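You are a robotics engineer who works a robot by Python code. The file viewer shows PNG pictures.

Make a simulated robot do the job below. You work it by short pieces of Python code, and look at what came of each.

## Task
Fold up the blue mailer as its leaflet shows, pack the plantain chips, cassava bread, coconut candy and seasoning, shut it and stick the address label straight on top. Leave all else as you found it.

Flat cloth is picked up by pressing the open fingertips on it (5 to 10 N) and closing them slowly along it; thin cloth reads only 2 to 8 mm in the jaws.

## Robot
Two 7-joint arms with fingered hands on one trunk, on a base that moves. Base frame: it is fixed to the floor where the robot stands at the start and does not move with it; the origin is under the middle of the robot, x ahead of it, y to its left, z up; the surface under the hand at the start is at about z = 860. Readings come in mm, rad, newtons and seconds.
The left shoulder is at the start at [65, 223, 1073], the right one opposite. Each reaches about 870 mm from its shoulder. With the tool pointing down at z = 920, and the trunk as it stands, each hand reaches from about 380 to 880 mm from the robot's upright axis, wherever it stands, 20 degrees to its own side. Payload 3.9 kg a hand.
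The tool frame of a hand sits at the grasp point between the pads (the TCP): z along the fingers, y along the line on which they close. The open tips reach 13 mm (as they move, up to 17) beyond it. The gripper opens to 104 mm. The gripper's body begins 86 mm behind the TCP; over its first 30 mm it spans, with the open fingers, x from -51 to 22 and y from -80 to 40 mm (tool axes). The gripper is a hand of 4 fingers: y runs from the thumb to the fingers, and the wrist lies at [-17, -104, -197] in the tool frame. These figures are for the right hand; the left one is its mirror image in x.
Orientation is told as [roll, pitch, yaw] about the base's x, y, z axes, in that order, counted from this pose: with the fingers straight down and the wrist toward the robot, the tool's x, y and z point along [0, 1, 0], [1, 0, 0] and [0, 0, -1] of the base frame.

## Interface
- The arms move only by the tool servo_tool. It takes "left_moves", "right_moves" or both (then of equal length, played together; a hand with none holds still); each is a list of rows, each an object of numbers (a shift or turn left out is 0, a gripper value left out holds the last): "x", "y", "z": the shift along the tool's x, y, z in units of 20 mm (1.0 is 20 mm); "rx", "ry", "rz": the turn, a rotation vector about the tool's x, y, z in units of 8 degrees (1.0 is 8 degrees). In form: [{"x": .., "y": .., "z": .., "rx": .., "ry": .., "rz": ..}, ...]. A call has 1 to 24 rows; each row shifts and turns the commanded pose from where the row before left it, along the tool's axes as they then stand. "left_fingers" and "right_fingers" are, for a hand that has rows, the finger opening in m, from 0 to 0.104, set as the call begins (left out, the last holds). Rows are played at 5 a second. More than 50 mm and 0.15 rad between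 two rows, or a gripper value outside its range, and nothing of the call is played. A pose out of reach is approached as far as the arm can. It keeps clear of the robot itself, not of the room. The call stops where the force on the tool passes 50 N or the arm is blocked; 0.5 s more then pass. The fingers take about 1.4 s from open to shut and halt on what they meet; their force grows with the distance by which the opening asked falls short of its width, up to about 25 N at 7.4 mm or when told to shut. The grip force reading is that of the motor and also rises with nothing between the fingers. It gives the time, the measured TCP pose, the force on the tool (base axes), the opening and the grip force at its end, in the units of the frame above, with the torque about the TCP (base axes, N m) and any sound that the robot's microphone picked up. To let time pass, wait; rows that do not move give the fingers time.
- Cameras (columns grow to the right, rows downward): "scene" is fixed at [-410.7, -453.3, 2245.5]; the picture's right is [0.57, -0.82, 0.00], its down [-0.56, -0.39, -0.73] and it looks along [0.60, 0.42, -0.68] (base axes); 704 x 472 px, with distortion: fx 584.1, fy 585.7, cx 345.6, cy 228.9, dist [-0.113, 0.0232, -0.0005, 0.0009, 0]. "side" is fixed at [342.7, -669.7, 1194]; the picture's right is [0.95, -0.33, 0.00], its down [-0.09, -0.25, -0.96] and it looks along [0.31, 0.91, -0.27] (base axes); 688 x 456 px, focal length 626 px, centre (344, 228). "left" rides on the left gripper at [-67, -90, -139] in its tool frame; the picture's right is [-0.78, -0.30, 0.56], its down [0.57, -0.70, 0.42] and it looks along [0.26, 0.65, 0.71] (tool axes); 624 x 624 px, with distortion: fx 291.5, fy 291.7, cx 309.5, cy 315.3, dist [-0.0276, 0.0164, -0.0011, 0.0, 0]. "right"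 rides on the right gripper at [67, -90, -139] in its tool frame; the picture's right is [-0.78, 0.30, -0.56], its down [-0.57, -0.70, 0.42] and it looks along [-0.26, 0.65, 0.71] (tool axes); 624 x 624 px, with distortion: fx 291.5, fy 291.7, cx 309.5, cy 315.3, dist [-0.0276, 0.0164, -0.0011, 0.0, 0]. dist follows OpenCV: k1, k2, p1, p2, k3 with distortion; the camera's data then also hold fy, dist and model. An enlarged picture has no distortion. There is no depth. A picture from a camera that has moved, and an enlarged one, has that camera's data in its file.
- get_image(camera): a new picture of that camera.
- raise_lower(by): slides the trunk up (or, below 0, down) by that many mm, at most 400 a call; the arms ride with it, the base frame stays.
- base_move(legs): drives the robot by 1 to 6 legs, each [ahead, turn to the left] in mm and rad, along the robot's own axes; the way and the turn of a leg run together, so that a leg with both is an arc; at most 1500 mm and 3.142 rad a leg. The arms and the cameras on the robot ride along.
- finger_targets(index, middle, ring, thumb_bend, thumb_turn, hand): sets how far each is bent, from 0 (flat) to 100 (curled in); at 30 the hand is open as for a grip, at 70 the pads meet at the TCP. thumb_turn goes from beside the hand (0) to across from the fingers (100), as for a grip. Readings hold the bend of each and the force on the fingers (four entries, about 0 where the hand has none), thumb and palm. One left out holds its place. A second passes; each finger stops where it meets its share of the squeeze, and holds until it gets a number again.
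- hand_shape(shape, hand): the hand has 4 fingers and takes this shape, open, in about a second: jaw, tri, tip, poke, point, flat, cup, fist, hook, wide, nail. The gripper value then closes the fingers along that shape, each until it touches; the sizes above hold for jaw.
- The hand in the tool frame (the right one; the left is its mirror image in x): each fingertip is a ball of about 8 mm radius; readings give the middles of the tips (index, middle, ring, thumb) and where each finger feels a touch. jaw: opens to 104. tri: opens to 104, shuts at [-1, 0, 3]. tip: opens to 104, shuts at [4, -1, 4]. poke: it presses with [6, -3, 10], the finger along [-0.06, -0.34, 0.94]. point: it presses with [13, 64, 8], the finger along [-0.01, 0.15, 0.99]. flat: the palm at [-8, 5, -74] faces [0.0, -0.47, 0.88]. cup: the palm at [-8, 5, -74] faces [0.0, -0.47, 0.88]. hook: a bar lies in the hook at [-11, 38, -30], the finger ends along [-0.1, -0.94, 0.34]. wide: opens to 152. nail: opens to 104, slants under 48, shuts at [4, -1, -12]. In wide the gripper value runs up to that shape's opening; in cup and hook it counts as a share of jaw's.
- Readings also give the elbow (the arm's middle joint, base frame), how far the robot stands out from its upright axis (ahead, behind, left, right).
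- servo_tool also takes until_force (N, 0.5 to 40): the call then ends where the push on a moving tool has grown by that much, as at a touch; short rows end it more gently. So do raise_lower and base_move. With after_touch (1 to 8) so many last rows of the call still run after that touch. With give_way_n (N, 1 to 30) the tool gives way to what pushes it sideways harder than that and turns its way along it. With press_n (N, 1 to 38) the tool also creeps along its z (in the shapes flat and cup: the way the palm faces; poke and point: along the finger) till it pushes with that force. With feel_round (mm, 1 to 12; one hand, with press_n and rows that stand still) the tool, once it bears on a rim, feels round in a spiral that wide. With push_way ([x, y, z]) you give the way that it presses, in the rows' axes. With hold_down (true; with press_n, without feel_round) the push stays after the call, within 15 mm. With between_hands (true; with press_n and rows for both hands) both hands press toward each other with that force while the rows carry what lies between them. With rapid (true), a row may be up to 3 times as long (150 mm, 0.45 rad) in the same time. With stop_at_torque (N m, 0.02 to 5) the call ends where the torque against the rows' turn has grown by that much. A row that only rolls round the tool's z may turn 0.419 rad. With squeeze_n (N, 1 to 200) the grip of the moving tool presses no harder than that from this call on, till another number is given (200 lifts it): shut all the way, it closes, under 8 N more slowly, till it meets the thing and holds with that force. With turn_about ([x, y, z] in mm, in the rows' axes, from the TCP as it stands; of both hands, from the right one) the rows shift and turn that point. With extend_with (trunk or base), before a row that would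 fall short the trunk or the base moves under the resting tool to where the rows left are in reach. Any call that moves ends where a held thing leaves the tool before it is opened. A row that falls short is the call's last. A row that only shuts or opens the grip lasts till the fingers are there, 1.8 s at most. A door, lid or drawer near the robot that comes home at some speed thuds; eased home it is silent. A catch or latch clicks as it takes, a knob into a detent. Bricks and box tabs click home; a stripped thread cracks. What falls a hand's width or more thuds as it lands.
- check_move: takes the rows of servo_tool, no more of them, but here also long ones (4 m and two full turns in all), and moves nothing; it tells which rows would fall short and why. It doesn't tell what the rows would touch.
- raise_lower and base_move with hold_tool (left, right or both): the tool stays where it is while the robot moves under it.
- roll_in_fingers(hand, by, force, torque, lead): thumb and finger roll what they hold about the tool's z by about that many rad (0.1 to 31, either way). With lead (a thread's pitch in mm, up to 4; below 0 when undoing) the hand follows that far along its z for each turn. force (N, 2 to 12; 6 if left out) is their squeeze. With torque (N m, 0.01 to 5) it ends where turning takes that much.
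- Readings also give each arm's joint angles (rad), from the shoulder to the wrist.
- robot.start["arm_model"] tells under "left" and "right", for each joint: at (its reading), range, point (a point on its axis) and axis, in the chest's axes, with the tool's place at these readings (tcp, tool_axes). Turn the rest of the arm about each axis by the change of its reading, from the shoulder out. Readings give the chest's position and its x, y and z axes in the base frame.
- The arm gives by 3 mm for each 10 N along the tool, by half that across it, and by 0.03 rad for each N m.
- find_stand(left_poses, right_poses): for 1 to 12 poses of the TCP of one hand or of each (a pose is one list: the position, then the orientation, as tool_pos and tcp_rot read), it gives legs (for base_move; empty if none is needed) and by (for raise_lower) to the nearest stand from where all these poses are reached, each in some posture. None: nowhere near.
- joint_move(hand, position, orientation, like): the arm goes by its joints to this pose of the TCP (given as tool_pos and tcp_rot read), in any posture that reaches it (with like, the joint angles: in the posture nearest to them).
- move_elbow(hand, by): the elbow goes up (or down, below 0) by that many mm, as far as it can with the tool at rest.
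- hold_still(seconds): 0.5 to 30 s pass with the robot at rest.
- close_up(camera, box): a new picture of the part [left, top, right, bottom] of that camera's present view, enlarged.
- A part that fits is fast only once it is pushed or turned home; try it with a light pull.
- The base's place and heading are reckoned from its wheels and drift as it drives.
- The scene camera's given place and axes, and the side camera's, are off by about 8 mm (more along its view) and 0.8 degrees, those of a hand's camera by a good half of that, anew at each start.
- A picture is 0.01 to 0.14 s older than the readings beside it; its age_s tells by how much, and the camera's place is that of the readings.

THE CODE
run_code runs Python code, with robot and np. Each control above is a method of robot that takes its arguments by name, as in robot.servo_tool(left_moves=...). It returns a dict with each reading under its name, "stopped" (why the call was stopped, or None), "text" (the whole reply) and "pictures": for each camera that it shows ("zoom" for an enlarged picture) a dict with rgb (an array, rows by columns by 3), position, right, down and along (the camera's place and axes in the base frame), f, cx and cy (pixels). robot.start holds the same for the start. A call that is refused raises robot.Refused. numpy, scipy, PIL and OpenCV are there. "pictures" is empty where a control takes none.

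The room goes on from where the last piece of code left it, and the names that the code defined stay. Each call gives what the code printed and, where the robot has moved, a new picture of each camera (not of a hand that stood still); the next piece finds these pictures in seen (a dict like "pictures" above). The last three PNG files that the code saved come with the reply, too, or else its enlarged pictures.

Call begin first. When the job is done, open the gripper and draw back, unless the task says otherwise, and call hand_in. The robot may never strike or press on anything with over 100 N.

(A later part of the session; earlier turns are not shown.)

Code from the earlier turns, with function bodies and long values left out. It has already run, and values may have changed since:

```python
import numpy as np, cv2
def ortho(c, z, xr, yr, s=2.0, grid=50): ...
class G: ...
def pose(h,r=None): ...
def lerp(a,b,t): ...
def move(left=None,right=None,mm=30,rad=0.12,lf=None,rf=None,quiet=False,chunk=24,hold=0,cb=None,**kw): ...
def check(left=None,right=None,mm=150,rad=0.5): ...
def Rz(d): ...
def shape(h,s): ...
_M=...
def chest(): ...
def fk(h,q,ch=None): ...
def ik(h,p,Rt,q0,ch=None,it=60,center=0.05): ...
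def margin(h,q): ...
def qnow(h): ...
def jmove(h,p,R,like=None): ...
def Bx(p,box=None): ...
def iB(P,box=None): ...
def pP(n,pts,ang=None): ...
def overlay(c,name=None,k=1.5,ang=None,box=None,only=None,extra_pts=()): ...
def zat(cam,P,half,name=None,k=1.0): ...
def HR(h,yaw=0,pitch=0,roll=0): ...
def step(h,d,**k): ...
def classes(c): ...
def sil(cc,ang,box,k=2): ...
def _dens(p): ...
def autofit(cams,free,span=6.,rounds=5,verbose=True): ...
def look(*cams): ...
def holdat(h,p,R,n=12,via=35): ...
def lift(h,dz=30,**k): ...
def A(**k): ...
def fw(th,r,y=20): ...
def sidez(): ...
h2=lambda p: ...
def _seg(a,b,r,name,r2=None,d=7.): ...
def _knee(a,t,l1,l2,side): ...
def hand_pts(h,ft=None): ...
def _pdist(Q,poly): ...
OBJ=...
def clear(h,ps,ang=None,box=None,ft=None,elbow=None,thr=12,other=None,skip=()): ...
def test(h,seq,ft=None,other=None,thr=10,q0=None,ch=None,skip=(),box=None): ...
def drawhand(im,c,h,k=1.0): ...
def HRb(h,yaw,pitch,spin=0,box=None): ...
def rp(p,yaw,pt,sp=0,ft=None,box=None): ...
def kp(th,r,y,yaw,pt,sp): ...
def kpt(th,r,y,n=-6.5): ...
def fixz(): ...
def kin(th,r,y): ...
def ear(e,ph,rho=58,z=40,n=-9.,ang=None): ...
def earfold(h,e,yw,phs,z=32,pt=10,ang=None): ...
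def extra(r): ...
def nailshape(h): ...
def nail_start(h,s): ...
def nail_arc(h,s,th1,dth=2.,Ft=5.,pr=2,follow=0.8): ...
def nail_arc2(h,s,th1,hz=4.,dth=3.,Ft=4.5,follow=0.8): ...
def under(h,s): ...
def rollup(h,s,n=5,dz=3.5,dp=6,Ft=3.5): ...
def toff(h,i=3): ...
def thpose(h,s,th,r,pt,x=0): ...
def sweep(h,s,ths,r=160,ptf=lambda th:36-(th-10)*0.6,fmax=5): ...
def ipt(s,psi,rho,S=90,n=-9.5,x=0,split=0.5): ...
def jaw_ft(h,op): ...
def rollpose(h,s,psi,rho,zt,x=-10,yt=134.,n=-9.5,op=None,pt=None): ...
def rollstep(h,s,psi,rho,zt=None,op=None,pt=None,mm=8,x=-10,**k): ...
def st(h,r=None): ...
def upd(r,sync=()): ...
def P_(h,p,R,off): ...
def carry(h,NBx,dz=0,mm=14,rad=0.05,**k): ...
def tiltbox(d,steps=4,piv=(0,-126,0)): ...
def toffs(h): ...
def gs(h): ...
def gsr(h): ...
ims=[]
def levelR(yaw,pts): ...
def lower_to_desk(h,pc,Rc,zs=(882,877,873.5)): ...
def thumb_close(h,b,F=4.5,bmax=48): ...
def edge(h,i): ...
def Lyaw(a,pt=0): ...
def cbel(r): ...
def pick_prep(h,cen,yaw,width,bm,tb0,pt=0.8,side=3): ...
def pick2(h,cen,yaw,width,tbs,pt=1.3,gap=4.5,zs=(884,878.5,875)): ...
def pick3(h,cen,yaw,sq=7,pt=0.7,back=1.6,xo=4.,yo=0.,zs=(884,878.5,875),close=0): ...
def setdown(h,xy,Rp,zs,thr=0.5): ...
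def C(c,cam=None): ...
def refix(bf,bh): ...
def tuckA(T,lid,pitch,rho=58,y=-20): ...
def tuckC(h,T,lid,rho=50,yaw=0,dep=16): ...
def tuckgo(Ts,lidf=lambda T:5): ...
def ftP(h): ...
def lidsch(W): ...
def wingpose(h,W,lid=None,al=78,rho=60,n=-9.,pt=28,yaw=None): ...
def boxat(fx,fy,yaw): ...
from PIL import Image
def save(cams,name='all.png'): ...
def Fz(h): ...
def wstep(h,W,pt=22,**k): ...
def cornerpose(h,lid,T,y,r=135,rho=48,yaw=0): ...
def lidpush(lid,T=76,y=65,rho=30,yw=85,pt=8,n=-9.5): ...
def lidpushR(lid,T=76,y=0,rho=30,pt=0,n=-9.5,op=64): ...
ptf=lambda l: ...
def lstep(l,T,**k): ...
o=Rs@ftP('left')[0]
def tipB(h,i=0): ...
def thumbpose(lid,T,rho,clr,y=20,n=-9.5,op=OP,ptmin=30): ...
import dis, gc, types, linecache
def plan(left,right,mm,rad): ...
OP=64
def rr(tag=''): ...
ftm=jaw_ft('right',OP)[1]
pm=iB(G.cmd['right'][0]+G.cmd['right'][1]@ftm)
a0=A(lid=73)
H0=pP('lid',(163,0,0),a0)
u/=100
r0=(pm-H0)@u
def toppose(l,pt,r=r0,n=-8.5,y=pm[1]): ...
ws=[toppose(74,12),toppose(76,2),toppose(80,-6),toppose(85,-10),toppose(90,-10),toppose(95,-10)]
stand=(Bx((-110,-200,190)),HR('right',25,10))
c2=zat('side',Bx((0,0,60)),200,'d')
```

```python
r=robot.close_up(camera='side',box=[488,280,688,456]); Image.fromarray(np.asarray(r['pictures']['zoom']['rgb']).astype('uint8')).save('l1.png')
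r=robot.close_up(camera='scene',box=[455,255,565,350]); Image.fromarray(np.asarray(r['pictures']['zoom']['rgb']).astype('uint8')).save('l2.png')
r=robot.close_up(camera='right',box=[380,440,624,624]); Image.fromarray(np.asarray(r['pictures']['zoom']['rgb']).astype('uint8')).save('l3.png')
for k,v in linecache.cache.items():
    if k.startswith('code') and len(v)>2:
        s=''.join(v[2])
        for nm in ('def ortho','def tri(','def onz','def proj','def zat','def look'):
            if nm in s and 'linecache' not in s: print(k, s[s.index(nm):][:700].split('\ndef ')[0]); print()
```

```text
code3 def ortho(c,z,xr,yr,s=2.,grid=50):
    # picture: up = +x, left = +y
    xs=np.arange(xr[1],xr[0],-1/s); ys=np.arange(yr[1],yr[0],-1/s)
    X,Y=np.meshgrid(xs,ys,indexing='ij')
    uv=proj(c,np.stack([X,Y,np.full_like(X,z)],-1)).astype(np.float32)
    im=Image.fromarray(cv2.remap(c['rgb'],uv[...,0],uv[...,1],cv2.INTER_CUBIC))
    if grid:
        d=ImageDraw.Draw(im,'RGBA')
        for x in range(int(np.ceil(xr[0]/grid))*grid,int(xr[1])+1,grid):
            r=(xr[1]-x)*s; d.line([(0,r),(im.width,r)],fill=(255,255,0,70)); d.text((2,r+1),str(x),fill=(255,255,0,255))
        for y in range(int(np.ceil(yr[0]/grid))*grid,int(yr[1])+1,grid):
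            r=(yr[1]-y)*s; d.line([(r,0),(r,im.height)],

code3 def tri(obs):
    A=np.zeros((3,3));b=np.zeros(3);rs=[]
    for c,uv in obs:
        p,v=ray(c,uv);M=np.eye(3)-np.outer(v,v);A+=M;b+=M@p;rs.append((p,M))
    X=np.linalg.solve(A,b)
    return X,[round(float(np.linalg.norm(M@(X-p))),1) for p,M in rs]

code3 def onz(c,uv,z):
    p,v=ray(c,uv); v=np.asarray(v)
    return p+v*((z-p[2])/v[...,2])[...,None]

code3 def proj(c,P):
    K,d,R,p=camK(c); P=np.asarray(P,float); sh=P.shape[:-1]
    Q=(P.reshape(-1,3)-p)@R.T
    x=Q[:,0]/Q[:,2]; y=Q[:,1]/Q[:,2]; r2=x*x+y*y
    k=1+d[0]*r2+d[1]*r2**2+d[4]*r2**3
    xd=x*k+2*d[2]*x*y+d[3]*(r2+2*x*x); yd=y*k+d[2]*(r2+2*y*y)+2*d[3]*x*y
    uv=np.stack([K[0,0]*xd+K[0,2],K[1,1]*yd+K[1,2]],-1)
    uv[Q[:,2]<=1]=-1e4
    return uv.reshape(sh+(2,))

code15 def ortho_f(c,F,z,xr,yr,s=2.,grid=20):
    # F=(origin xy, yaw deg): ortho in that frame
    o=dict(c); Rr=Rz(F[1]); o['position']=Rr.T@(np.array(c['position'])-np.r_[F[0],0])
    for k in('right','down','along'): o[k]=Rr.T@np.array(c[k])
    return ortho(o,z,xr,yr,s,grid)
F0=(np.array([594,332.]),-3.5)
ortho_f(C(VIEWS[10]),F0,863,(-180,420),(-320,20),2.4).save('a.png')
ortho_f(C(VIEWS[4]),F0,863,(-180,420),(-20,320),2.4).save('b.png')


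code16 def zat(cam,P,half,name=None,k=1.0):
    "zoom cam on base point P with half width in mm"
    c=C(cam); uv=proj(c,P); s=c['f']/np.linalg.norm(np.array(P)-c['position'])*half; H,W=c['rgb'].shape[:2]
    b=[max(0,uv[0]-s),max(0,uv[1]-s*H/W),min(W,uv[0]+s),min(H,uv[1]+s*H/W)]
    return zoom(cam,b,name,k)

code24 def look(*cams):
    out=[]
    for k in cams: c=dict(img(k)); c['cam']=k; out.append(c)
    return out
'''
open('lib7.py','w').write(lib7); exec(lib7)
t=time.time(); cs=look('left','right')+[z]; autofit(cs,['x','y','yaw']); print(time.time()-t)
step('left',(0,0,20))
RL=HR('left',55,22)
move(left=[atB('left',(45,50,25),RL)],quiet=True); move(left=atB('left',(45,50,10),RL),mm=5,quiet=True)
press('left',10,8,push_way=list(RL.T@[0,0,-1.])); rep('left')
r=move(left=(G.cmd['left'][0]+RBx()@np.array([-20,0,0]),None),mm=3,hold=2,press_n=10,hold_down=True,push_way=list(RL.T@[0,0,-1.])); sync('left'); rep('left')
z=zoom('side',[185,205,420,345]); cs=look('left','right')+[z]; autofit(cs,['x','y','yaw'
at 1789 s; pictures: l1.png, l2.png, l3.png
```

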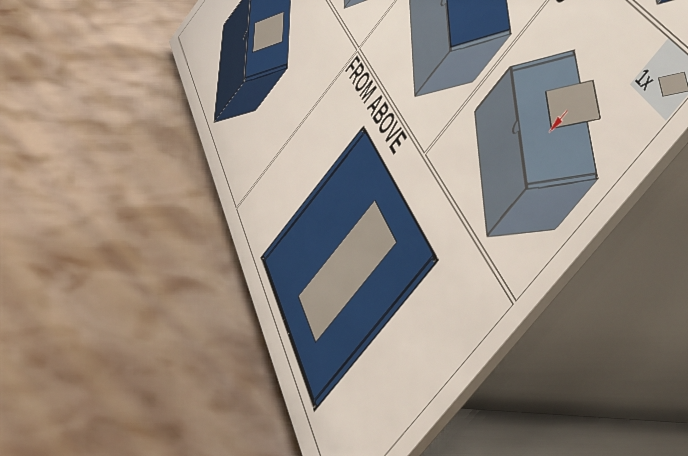

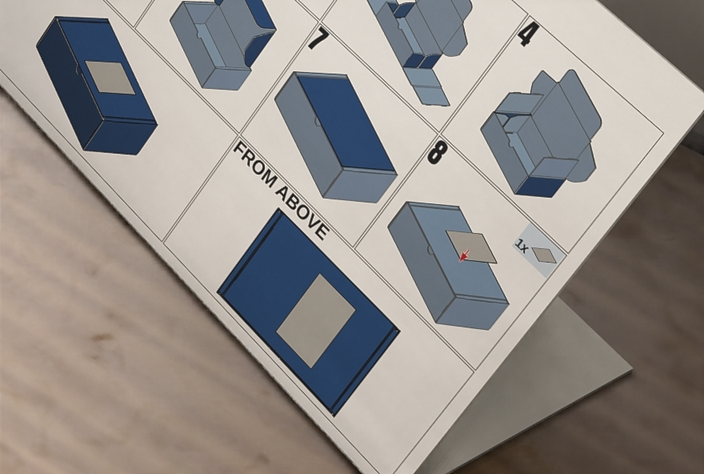

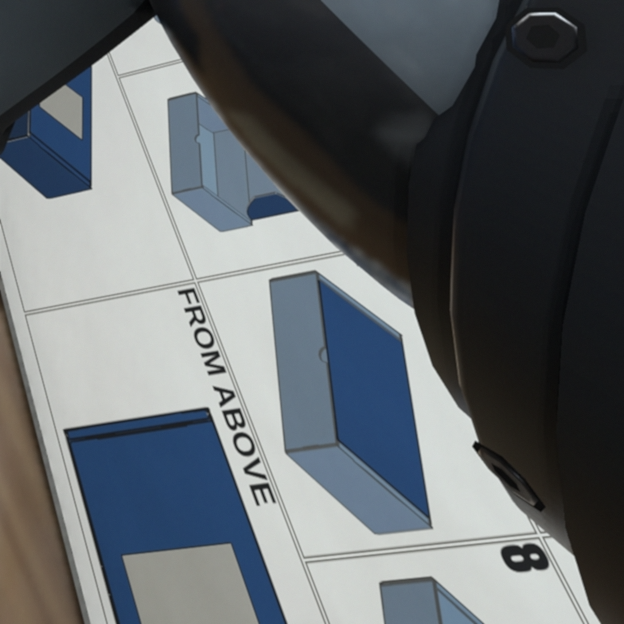

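```python
import cv2
im1=np.array(Image.open('l1.png')); im2=np.array(Image.open('l2.png'))
def quad(mask):
    cs,_=cv2.findContours(mask.astype('uint8'),cv2.RETR_EXTERNAL,cv2.CHAIN_APPROX_NONE); return cs
outs=[]
for im,src in [(im1,[(364,127),(438,260),(314.5,410),(261,258)]),(im2,[(280,208.5),(400.5,330.5),(334.5,416),(217,291)])]:
    Hh=cv2.getPerspectiveTransform(np.float32(src),np.float32([(0,0),(252,0),(252,166),(0,166)])*2.5+40)
    w=cv2.warpPerspective(im,Hh,(710,495),flags=cv2.INTER_CUBIC); outs.append(w)
    m=(w[...,0]>110)[70:440,100:600]; ys,xs=np.nonzero(m)
    x0,x1=np.percentile(xs,[0.5,99.5])+100; y0,y1=np.percentile(ys,[0.5,99.5])+70
    print('across',(x0-40)/2.5-126,(x1-40)/2.5-126,'back->front',83-(y0-40)/2.5,83-(y1-40)/2.5)
Image.fromarray(np.hstack(outs)).save('l1.png')
P=np.array([770,795,933.])
zs=zat('scene',P,130,'l2'); zd=zat('side',P,130,'l3')
```

```text
across -18.799999999999997 55.19999999999999 back->front 55.8 -56.599999999999994
across -18.0 55.599999999999994 back->front 55.0 -57.80000000000001
at 1789 s; pictures: l1.png, l2.png, l3.png
```

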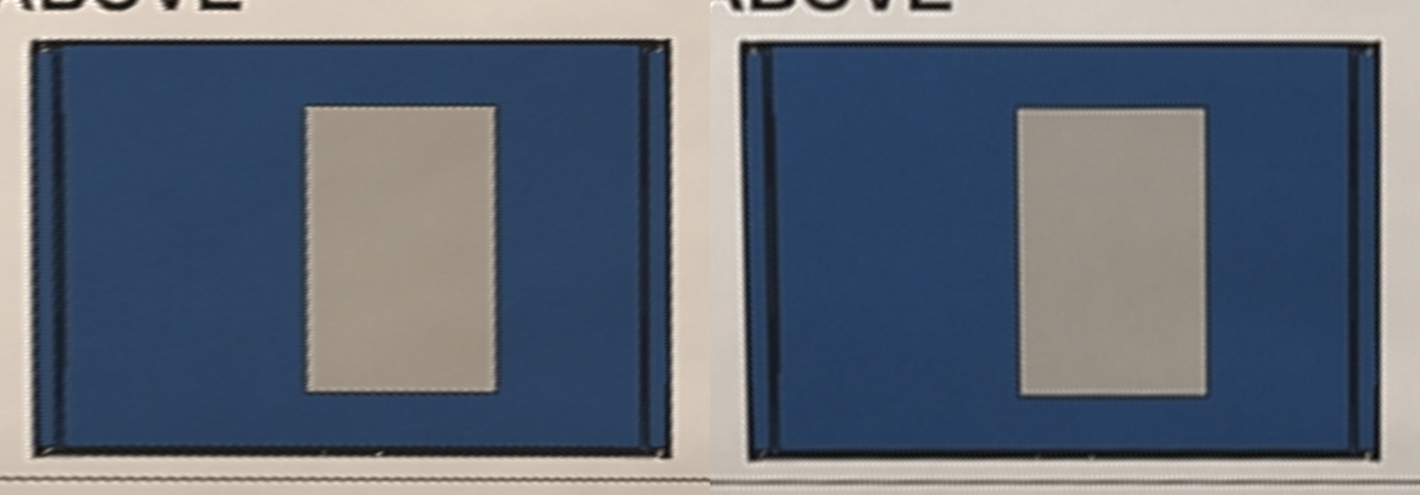

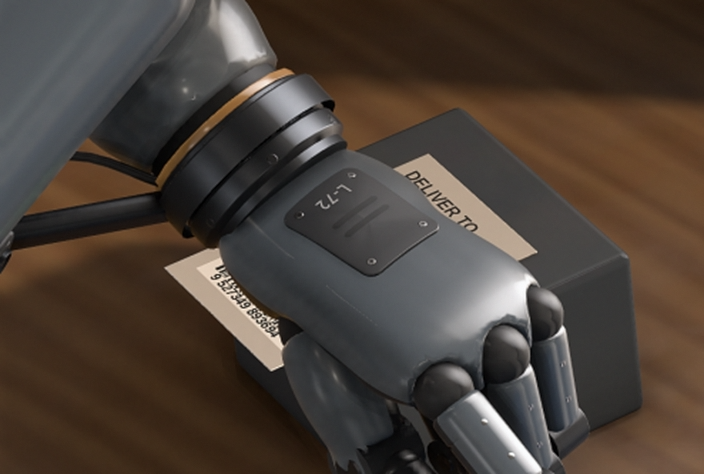

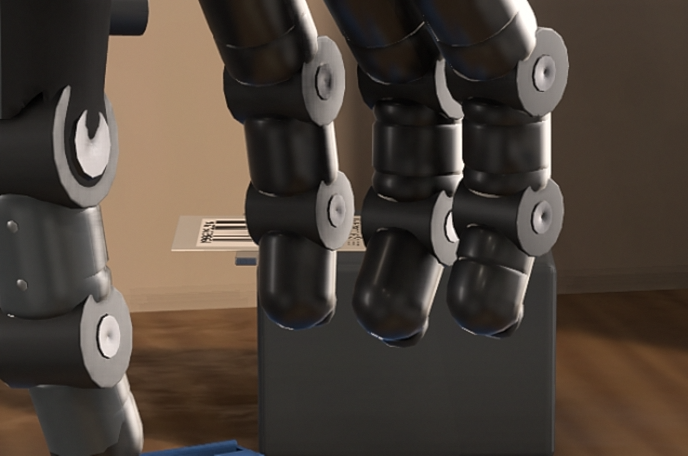

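```python
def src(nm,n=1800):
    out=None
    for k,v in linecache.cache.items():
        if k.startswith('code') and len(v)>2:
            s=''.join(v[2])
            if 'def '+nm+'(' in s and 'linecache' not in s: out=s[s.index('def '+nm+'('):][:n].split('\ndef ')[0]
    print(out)
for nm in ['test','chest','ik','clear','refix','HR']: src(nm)
print(OBJ); print(G.st['chest position'],G.st['stands out'],G.st['trunk travel left (down, up)'])
print(jaw_ft('left',0),jaw_ft('left',20))
```

```text
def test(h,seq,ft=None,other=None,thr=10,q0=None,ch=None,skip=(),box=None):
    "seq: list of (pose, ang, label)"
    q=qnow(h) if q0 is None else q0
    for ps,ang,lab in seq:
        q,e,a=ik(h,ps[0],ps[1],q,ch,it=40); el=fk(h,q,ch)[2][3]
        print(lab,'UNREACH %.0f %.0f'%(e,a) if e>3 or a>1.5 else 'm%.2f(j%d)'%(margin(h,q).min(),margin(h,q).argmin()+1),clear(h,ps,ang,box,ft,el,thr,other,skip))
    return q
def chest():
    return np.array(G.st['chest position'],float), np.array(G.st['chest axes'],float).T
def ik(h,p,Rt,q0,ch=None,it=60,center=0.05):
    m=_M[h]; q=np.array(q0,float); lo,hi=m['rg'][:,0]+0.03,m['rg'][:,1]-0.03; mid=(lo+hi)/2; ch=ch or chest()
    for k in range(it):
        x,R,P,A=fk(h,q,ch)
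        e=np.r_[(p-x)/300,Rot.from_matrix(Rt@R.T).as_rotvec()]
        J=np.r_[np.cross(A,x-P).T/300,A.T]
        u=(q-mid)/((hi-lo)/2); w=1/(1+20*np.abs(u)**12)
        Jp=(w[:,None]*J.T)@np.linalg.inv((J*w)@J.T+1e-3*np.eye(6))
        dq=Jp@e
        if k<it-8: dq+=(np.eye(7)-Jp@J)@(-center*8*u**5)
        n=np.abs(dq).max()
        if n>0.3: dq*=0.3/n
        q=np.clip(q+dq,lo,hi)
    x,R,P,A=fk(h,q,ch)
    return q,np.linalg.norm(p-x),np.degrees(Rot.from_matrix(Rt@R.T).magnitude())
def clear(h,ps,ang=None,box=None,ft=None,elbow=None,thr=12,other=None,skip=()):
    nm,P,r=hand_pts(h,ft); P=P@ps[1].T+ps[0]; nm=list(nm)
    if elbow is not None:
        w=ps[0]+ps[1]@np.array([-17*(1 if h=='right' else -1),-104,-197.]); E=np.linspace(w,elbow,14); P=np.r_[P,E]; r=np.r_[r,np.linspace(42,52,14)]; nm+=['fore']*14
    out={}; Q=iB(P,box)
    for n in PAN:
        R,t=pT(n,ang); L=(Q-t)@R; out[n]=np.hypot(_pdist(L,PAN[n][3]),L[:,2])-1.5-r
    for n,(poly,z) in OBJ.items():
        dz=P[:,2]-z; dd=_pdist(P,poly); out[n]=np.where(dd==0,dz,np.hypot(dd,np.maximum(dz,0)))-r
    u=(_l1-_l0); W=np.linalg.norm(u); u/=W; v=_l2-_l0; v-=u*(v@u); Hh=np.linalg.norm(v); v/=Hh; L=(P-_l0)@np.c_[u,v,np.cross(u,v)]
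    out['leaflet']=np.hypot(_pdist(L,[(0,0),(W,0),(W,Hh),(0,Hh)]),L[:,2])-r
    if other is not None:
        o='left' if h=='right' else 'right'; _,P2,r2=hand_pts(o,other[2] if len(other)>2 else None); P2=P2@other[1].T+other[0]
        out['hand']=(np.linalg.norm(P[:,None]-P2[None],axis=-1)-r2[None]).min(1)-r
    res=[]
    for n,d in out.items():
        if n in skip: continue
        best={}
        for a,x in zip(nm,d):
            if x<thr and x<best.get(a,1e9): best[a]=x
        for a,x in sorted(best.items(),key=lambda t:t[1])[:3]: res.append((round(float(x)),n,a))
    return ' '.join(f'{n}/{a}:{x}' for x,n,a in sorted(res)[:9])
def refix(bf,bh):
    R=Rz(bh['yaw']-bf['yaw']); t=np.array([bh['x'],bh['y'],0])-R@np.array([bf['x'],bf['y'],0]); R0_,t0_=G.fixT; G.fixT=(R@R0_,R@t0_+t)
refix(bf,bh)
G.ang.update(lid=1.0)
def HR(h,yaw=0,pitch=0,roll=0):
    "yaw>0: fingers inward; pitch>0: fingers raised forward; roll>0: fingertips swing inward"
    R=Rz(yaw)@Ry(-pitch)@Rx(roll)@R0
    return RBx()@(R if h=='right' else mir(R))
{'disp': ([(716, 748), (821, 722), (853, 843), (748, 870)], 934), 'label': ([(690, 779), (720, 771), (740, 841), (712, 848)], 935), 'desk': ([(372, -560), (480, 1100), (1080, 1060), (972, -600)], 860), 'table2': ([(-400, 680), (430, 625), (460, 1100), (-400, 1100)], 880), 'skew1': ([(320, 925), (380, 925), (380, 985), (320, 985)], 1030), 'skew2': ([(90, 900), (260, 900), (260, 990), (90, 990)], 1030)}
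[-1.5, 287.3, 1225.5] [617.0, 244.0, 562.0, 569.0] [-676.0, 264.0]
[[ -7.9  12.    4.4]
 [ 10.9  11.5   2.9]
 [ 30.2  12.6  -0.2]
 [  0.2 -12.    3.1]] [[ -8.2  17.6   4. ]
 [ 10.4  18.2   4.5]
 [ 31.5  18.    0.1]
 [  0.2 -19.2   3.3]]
at 1789 s; pictures: none, as the robot has not moved
```

```python
cp,cR=chest()
Lc=np.array([701+12*np.cos(np.radians(-15)),813.5-5+12*np.sin(np.radians(-15)),933.5])
qB=np.array(qnow('left')); print(np.round(qB,2))
for dx,dz in [(0,0),(100,0),(180,0),(100,-60),(180,-60),(250,0)]:
    ch=(cp+Rz(-5.2)@np.array([dx,0,0.])+[0,0,dz],cR)
    print('dx',dx,'dz',dz)
    for pt in [50,60,68]:
        R=Lyaw(-15,pt); d=Rz(-15)@np.array([1.,0,0])
        sq=[((Lc-45*d,R),A(),f' pt{pt} pre'),((Lc,R),A(),f' pt{pt} grip')]
        q,e,a=ik('left',sq[0][0][0],R,qB,ch,it=80)
        q=test('left',sq,ft=jaw_ft('left',20),ch=ch,q0=q,thr=30,skip=('label','disp')); print('    elbow',np.round(fk('left',q,ch)[2][3]),np.round(q,2))
```

```text
[ 0.55  0.88  0.06  1.32  1.83 -1.78 -1.22]
dx 0 dz 0
 pt50 pre m0.89(j2) skew1/wrist:27
 pt50 grip m0.92(j2) 
    elbow [ 252.  638. 1022.] [ 0.46  0.51  0.84  1.03  1.42 -1.01 -1.37]
 pt60 pre m0.84(j2) table2/wrist:11 table2/fore:21 skew1/wrist:22
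 pt60 grip m0.84(j4) table2/wrist:24
    elbow [ 266.  632. 1030.] [ 0.53  0.49  1.04  0.88  1.51 -1.11 -1.63]
 pt68 pre m0.76(j6) table2/wrist:-22 table2/fore:-9 desk/wrist:2 desk/fore:9 desk/cam:20 skew1/wrist:23 table2/flange:29
 pt68 grip m0.59(j4) desk/wrist:-2 table2/wrist:2 desk/fore:9 table2/fore:14 desk/cam:20
    elbow [ 279.  646. 1052.] [ 0.61  0.56  1.2   0.63  1.57 -1.23 -1.85]
dx 100 dz 0
 pt50 pre m0.80(j2) skew1/wrist:27
 pt50 grip m0.82(j2) 
    elbow [261. 625. 976.] [ 0.14  0.42  0.86  1.43  1.52 -1.05 -1.23]
 pt60 pre m0.74(j2) table2/wrist:11 table2/fore:21 skew1/wrist:22
 pt60 grip m0.76(j2) table2/wrist:24 table2/fore:25
    elbow [280. 607. 973.] [ 0.22  0.35  1.02  1.33  1.64 -1.15 -1.44]
 pt68 pre m0.72(j2) table2/wrist:-22 table2/fore:-9 desk/wrist:2 desk/fore:9 desk/cam:20 skew1/wrist:23 table2/flange:29
 pt68 grip m0.74(j2) desk/wrist:-2 table2/wrist:2 table2/fore:4 desk/fore:9 desk/cam:20
    elbow [297. 600. 977.] [ 0.28  0.34  1.14  1.21  1.72 -1.24 -1.59]
dx 180 dz 0
 pt50 pre m0.73(j2) skew1/wrist:27
 pt50 grip m0.75(j2) 
    elbow [280. 608. 962.] [-0.05  0.35  0.95  1.63  1.61 -1.12 -1.2 ]
 pt60 pre m0.67(j2) table2/wrist:11 table2/fore:20 skew1/wrist:22
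 pt60 grip m0.69(j2) table2/fore:21 table2/wrist:24
    elbow [300. 590. 956.] [ 0.03  0.29  1.07  1.53  1.74 -1.2  -1.38]
 pt68 pre m0.65(j2) table2/wrist:-22 table2/fore:-9 desk/wrist:2 desk/fore:9 desk/cam:20 skew1/wrist:23 table2/flange:29
 pt68 grip m0.66(j2) desk/wrist:-2 table2/fore:0 table2/wrist:2 desk/fore:9 desk/cam:20
    elbow [319. 582. 955.] [ 0.1   0.26  1.16  1.42  1.83 -1.29 -1.51]
dx 100 dz -60
 pt50 pre m0.85(j2) table2/fore:-16 skew1/wrist:27
 pt50 grip m0.88(j2) table2/fore:-10
    elbow [254. 639. 922.] [ 0.1   0.48  0.83  1.57  1.49 -1.02 -1.04]
 pt60 pre m0.76(j2) table2/fore:-22 table2/wrist:11 skew1/wrist:22
 pt60 grip m0.78(j2) table2/fore:-16 table2/wrist:24
    elbow [271. 614. 914.] [ 0.18  0.38  0.97  1.5   1.61 -1.09 -1.25]
 pt68 pre m0.71(j2) table2/fore:-25 table2/wrist:-22 desk/wrist:2 desk/fore:9 desk/cam:20 skew1/wrist:23 table2/flange:29
 pt68 grip m0.73(j2) table2/fore:-18 desk/wrist:-2 table2/wrist:2 desk/fore:8 desk/cam:20
    elbow [289. 599. 913.] [ 0.25  0.33  1.08  1.42  1.69 -1.17 -1.4 ]
dx 180 dz -60
 pt50 pre m0.71(j4) table2/fore:-19 skew1/wrist:27
 pt50 grip m0.76(j4) table2/fore:-21
    elbow [275. 622. 908.] [-0.07  0.4   0.94  1.76  1.58 -1.1  -1.03]
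 pt60 pre m0.70(j2) table2/fore:-27 table2/wrist:11 skew1/wrist:22
 pt60 grip m0.71(j2) table2/fore:-26 table2/wrist:24 desk/fore:27
    elbow [293. 598. 898.] [ 0.    0.31  1.05  1.69  1.7  -1.16 -1.21]
 pt68 pre m0.65(j2) table2/fore:-35 table2/wrist:-22 desk/wrist:2 desk/fore:9 desk/cam:20 skew1/wrist:23 table2/flange:29
 pt68 grip m0.66(j2) table2/fore:-33 desk/wrist:-2 table2/wrist:2 desk/fore:3 desk/cam:20
    elbow [312. 583. 895.] [ 0.07  0.26  1.14  1.61  1.8  -1.23 -1.34]
dx 250 dz 0
 pt50 pre m0.67(j2) skew1/wrist:27
 pt50 grip m0.69(j2) 
    elbow [305. 589. 958.] [-0.19  0.29  1.04  1.74  1.7  -1.2  -1.21]
 pt60 pre m0.63(j2) table2/wrist:11 table2/fore:20 skew1/wrist:22
 pt60 grip m0.63(j2) table2/fore:19 table2/wrist:24
    elbow [325. 575. 951.] [-0.11  0.23  1.14  1.64  1.83 -1.28 -1.36]
 pt68 pre m0.59(j6) table2/wrist:-22 table2/fore:-9 desk/wrist:2 desk/fore:9 desk/cam:20 skew1/wrist:23 table2/flange:29
 pt68 grip m0.61(j2) desk/wrist:-2 table2/fore:-1 table2/wrist:2 desk/fore:9 desk/cam:20
    elbow [343. 567. 948.] [-0.04  0.21  1.22  1.54  1.92 -1.36 -1.47]
at 1789 s; pictures: none, as the robot has not moved
```

```python
print(np.round(_M['left']['rg'],2))
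rng=np.random.default_rng(0)
def multi(h,p,R,ch=None,n=30):
    m=_M[h]['rg']; res=[]
    for i in range(n):
        q0=rng.uniform(m[:,0],m[:,1]); q,e,a=ik(h,p,R,q0,ch,it=90)
        if e<2 and a<1:
            el=fk(h,q,ch)[2][3]
            if not any(np.abs(q-r[1]).max()<0.6 for r in res): res.append((margin(h,q).min(),q,el))
    return sorted(res,key=lambda t:-t[0])
for dx in (0,120):
    ch=(cp+Rz(-5.2)@np.array([dx,0,0.]),cR)
    for pt in (90,105):
        R=Lyaw(-15,pt)@Rz(180)
        print('dx',dx,'pt',pt)
        for mg,q,el in multi('left',Lc,R,ch)[:4]: print('  m%.2f'%mg,np.round(q,2),np.round(el))
```

```text
[[-1.15  2.97]
 [-0.4   2.57]
 [-2.57  2.57]
 [ 0.03  2.51]
 [-2.86  2.86]
 [-2.01  2.01]
 [-3.    3.  ]]
dx 0 pt 90
  m1.02 [ 0.44  1.37 -0.98  1.05 -0.21  0.4  -1.49] [ 206.  764. 1166.]
  m0.85 [ 0.24  1.   -0.09  0.89 -1.3   0.71 -1.09] [ 196.  732. 1081.]
  m0.63 [ 0.97  0.25  1.48  1.12  0.03 -1.38  1.8 ] [ 351.  539. 1083.]
  m0.58 [ 0.53  1.44 -0.88  1.28  2.21 -0.34  2.42] [ 212.  767. 1195.]
dx 0 pt 105
  m0.91 [ 0.26  1.2  -0.71  1.06  0.22  0.39 -2.09] [ 189.  753. 1114.]
  m0.89 [ 0.2   1.03 -0.37  0.93 -0.39  0.48 -1.75] [ 185.  734. 1076.]
  m0.78 [ 0.23  0.74  0.22  0.82 -1.21  0.72 -1.49] [ 197.  689. 1029.]
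  m0.77 [ 0.15  0.82  0.17  1.23  1.59 -0.63  2.23] [ 179.  708. 1040.]
dx 120 pt 90
  m0.88 [-0.27  0.96  0.28  1.31 -1.36  0.74 -1.03] [ 194.  735. 1067.]
  m0.79 [-0.37  1.45 -0.25  1.44 -0.26  0.33 -1.58] [ 210.  779. 1184.]
  m0.62 [-0.37  1.58 -0.1   1.66  2.21 -0.25  2.39] [ 224.  782. 1221.]
  m0.54 [ 0.26  0.23  0.92  1.67  0.72 -1.47  2.22] [311. 567. 963.]
dx 120 pt 105
  m0.97 [-0.18  0.66  0.44  1.24 -1.28  0.78 -1.41] [ 199.  680. 1004.]
  m0.85 [-0.31  0.95  0.09  1.3  -0.67  0.52 -1.64] [ 184.  731. 1062.]
  m0.76 [-0.3   0.82  0.37  1.62  1.68 -0.61  2.25] [ 177.  713. 1039.]
  m0.73 [ 0.75  1.69 -1.64  1.29 -2.14 -0.67  0.75] [ 303.  767. 1254.]
at 1789 s; pictures: none, as the robot has not moved
```

```python
c=zat('scene',Bx((0,0,60)),240); c2=zat('side',Bx((0,0,60)),200)
autofit([c,c2],['x','y','yaw','K','lid','F'],span=3); overlay(c,'o1')
qF=np.array([0.44,1.37,-0.98,1.05,-0.21,0.4,-1.49])
def FL(yaw,al): return Lyaw(yaw,90-al)@Rz(180)
cur=dict(G.box)
for nb in [cur,boxat(540,290,-10),boxat(560,300,-20)]:
    G.box=dict(nb); print('box',np.round([nb['x'],nb['y'],nb['yaw']]))
    al=22; pl=(Bx((57-102*np.cos(np.radians(al)),-18.5,86+102*np.sin(np.radians(al)))),FL(nb['yaw'],al))
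    p0=(Lc+[-60,-40,90],FL(-15,10))
    sq=[(lerp(p0,pl,t),A(),f' t{t}') for t in (0,.25,.5,.75,1)]
    q=test('left',sq,ft=jaw_ft('left',0),q0=qF,thr=12); print('   ',np.round(q,2),np.round(fk('left',q)[2][3]))
    for yw,pt in [(60,10),(80,15)]:
        R=HR('right',yw,pt); ps=(Bx((48,-18.5,96))-R@ftP('right')[0],R)
        test('right',[(ps,A(),f' press {yw} {pt}')],ft=ftP('right'),other=(pl[0],pl[1],jaw_ft('left',0)),thr=25,skip=('lid',))
G.box=cur
```

```text
fit {'x': 576.2, 'y': 272.0, 'yaw': 15.6, 'K': 89.9, 'lid': 96.2, 'F': 92.0}
box [576. 272.  16.]
 t0 m0.75(j2) 
 t0.25 m0.67(j4) 
 t0.5 m0.46(j4) 
 t0.75 m0.54(j4) 
 t1 m0.72(j6) F/midP:10 F/ringM:10 F/ringP:10
    [ 1.77  0.55 -1.72  1.63 -1.87  1.29  1.89] [ 392.  493. 1312.]
 press 60 10 m0.94(j6) 
 press 80 15 m0.59(j6) 
box [621. 276. -10.]
 t0 m0.75(j2) 
 t0.25 m0.75(j4) 
 t0.5 m0.55(j4) 
 t0.75 m0.54(j4) 
 t1 m0.73(j4) F/midP:10 F/ringM:10 F/ringP:10
    [ 1.62  0.83 -1.64  1.78 -2.    1.07  1.38] [ 382.  581. 1293.]
 press 60 10 m0.83(j4) 
 press 80 15 m0.98(j6) 
box [637. 272. -20.]
 t0 m0.75(j2) 
 t0.25 m0.78(j4) 
 t0.5 m0.60(j4) 
 t0.75 m0.58(j4) 
 t1 m0.74(j4) F/midP:10 F/ringM:10 F/ringP:10
    [ 1.53  0.92 -1.56  1.78 -1.99  0.99  1.1 ] [ 374.  611. 1276.]
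 press 60 10 m0.77(j4) 
 press 80 15 m1.04(j4)
at 1789 s; pictures: o1.png
```

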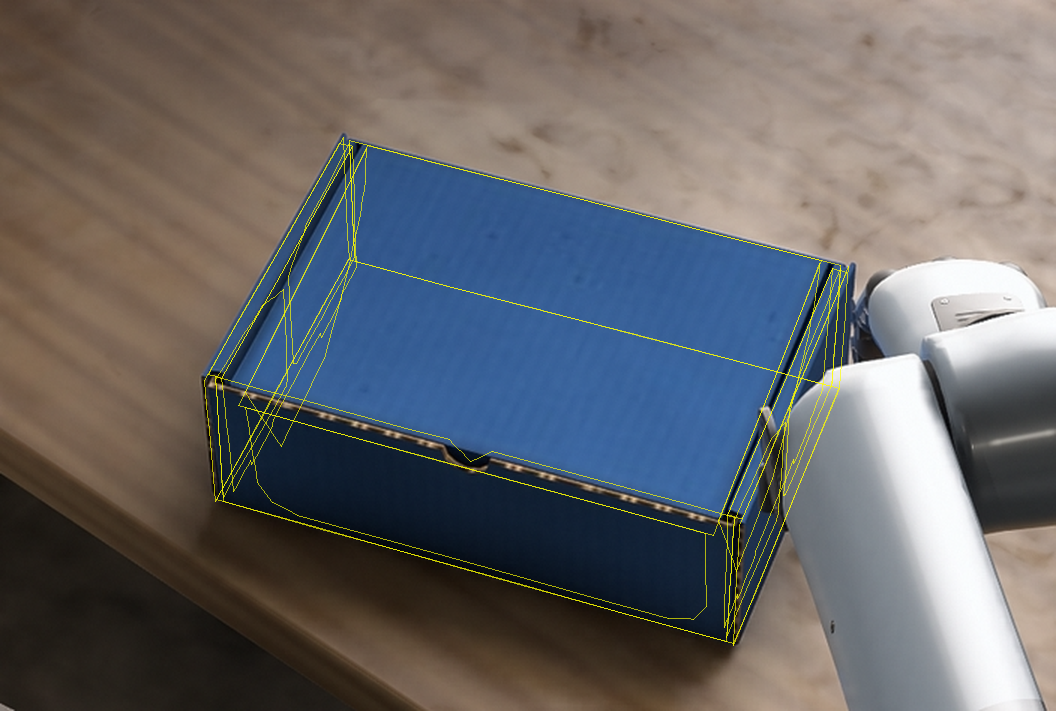

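```python
G.ang.update(lid=91.5,K=89.5,F=88,T=90); G.box.update(x=575.5,y=271.7,yaw=15.3)
print(pose('left')[0],pose('right')[0])
pA=(np.array([620,540,1130.]),Lyaw(-60,20)); pRt=(np.array([540,40,1170.]),HR('right',30,15))
print(check(left=pA)[:100]); print(check(right=pRt)[:100])
move(left=pA,right=pRt,quiet=True); shape('left','jaw'); move(left=pA,lf=30,hold=3,quiet=True)
pB=(np.array([650,660,1090.]),FL(-15,10))
q0=np.array(qnow('left')); q1,e,a=ik('left',pB[0],pB[1],qF); print(np.round(q0,2),np.round(q1,2),e,a)
for t in np.linspace(0,1,7):
    x,R,P,A_=fk('left',q0+(q1-q0)*t); print(np.round(x),np.round(P[3]),np.round(P[5]),clear('left',(x,R),A(),None,jaw_ft('left',30),P[3],80))
```

```text
[ 593.9  580.2 1010. ] [ 522.9   49.2 1050.9]
every row is in reach
left fingertips at the last pose, as now bent (base frame): [[639.0, 483.0, 11
every row is in reach
right fingertips at the last pose, as now bent (base frame): [[562.0, 74.0, 11
[ 0.48  0.97  0.16  1.76  1.66 -1.43 -0.53] [ 0.8   1.88 -1.06  1.73 -1.16  0.53 -0.19] 5.569494857771083e-13 3.4283083579961356e-14
[ 618.  541. 1132.] [ 248.  718. 1102.] [ 550.  693. 1281.] 
[ 705.  619. 1157.] [ 247.  736. 1139.] [ 551.  679. 1308.] 
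[ 750.  672. 1239.] [ 240.  750. 1176.] [ 545.  659. 1326.] 
[ 757.  656. 1317.] [ 228.  761. 1213.] [ 535.  641. 1326.] 
[ 742.  598. 1318.] [ 209.  769. 1248.] [ 522.  633. 1306.] 
[ 711.  578. 1223.] [ 184.  774. 1280.] [ 505.  647. 1270.] 
[ 650.  660. 1090.] [ 154.  774. 1309.] [ 476.  689. 1227.]
at 1794 s; pictures: scene, right, left, side
```

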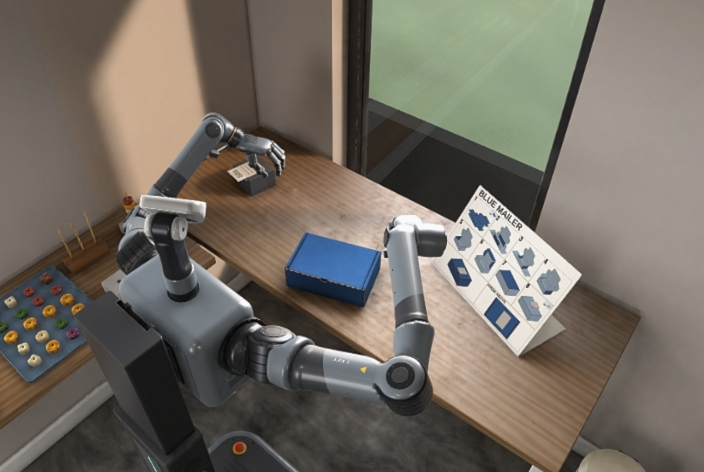

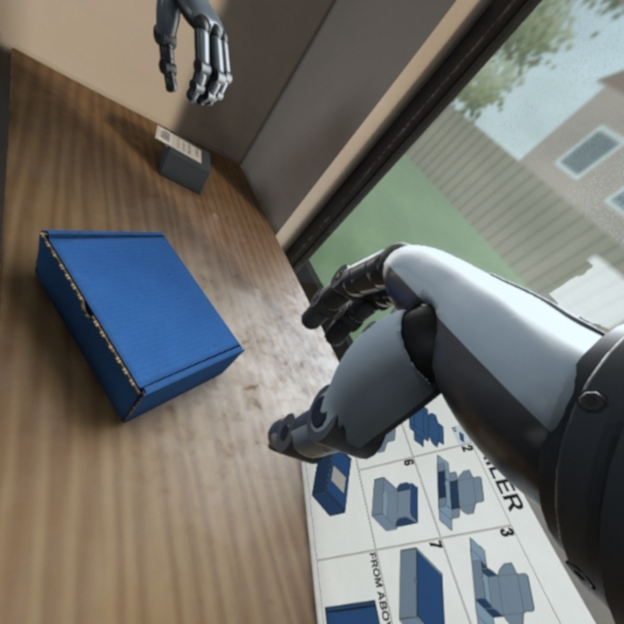

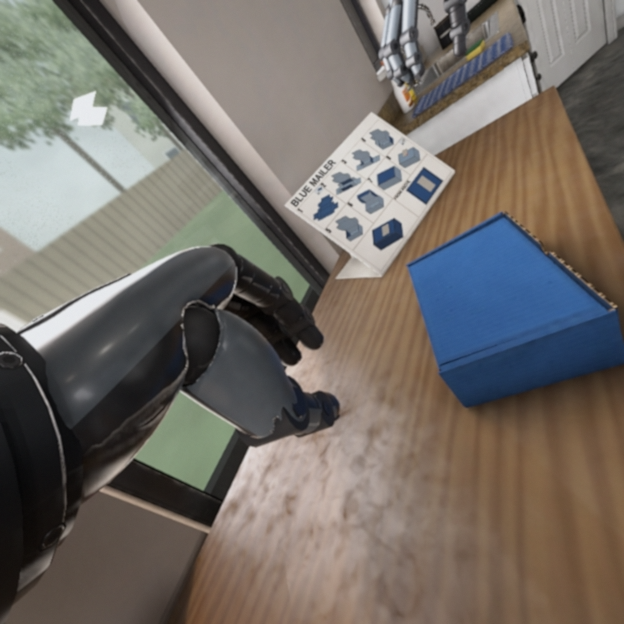

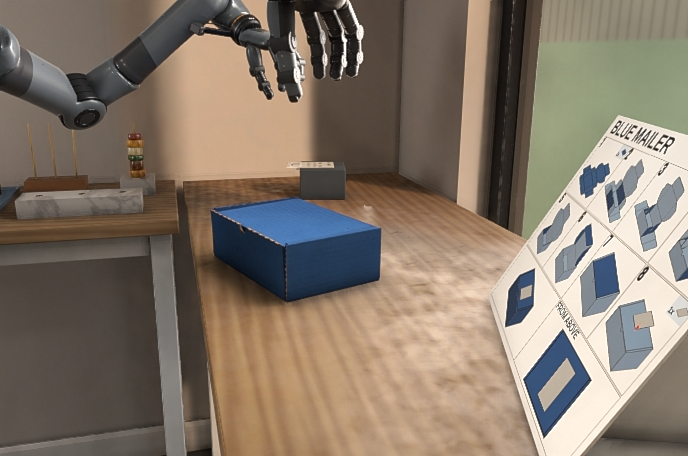

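```python
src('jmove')
try:
    r=jmove('left',pB[0],pB[1],like=[float(v) for v in q1]); print(r['stopped'] if isinstance(r,dict) else r)
except Exception as e: print('refused',e)
print(pose('left')[0],G.st['left_joint angles'],G.st['left_elbow'],G.st['chest position'])
```

```text
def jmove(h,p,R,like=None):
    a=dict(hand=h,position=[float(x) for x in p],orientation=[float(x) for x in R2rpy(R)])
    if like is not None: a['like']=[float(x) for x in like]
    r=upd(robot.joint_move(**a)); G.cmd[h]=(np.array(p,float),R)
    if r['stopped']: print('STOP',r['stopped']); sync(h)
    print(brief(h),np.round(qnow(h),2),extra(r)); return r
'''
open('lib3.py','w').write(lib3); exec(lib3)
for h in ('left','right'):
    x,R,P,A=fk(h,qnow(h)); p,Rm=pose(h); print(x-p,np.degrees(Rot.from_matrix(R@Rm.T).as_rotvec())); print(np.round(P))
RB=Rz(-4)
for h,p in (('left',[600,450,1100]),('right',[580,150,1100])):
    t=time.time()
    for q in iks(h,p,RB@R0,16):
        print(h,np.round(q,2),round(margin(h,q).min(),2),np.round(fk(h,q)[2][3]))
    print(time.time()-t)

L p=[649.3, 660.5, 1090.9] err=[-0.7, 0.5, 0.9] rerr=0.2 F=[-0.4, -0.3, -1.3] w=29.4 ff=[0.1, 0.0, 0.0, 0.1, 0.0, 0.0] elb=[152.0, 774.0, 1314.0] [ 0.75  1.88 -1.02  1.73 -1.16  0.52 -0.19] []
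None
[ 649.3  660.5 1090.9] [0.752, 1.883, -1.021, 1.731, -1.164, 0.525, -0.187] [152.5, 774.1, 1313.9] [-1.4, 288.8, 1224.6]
at 1798 s; pictures: scene, left, side
```

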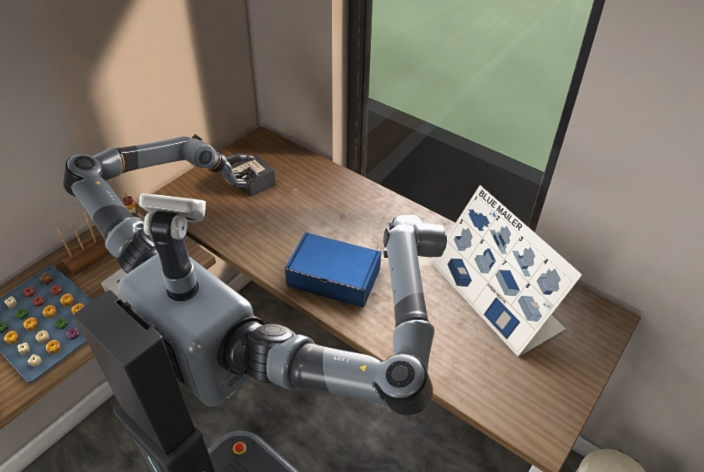

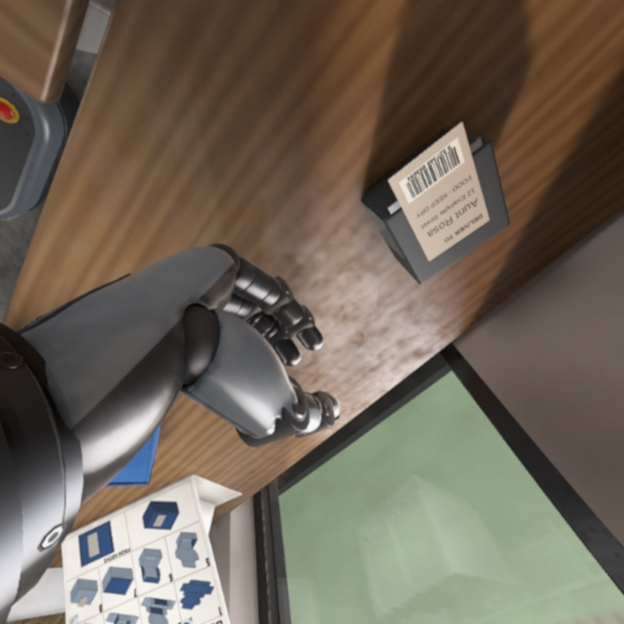

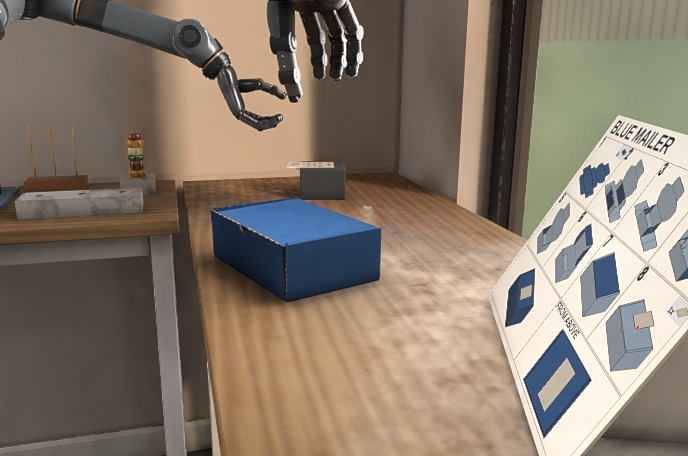

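```python
LV=[]
Pl=np.array([757,795,933.])
LV.append(zat('left',Pl,100))
for p,al in [((650,740,1030),10),((690,700,1000),0)]:
    ps=(np.array(p,float),FL(-15,al)); ck=check(left=ps); print(ck[:60])
    if ck.startswith('every'):
        move(left=ps,quiet=True,hold=1); look('left'); LV.append(zat('left',Pl,100)); print(np.round(G.st['left_elbow']),np.round(qnow('left'),2))
ims=[ortho(C(v),933.5,(660,860),(710,890),2.4,20) for v in LV]
o=Image.new('RGB',(sum(i.width for i in ims),ims[0].height)); x=0
for i in ims: o.paste(i,(x,0)); x+=i.width
o.save('o1.png')
Image.fromarray(np.hstack([np.asarray(v['rgb']) for v in LV])).save('o2.png')
```

```text
Traceback (most recent call last):
  File "code209", line 3, in <module>
    LV.append(zat('left',Pl,100))
              ~~~^^^^^^^^^^^^^^^
Refused: 2407 is not a number from 0 to 624
at 1798 s; pictures: none, as the robot has not moved
```

```python
LV=[]
look('left'); LV.append(zat('left',Pl,100))
for p,al in [((650,740,1030),10),((690,700,1000),0)]:
    ps=(np.array(p,float),FL(-15,al)); ck=check(left=ps); print(ck[:60])
    if ck.startswith('every'):
        move(left=ps,quiet=True,hold=1); look('left'); LV.append(zat('left',Pl,100)); print(np.round(G.st['left_elbow']),np.round(qnow('left'),2))
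ims=[ortho(C(v),933.5,(660,860),(710,890),2.4,20) for v in LV]
o=Image.new('RGB',(sum(i.width for i in ims),ims[0].height)); x=0
for i in ims: o.paste(i,(x,0)); x+=i.width
o.save('o1.png')
Image.fromarray(np.hstack([np.asarray(v['rgb']) for v in LV])).save('o2.png')
```

```text
every row is in reach
left fingertips at the last pose, as n
[ 155.  780. 1292.] [ 0.56  1.84 -1.08  1.57 -0.7   0.39 -0.75]
every row is in reach
left fingertips at the last pose, as n
[ 179.  781. 1238.] [ 0.48  1.63 -1.    1.53 -0.61  0.16 -0.93]
at 1801 s; pictures: scene, left, side, o1.png, o2.png
```

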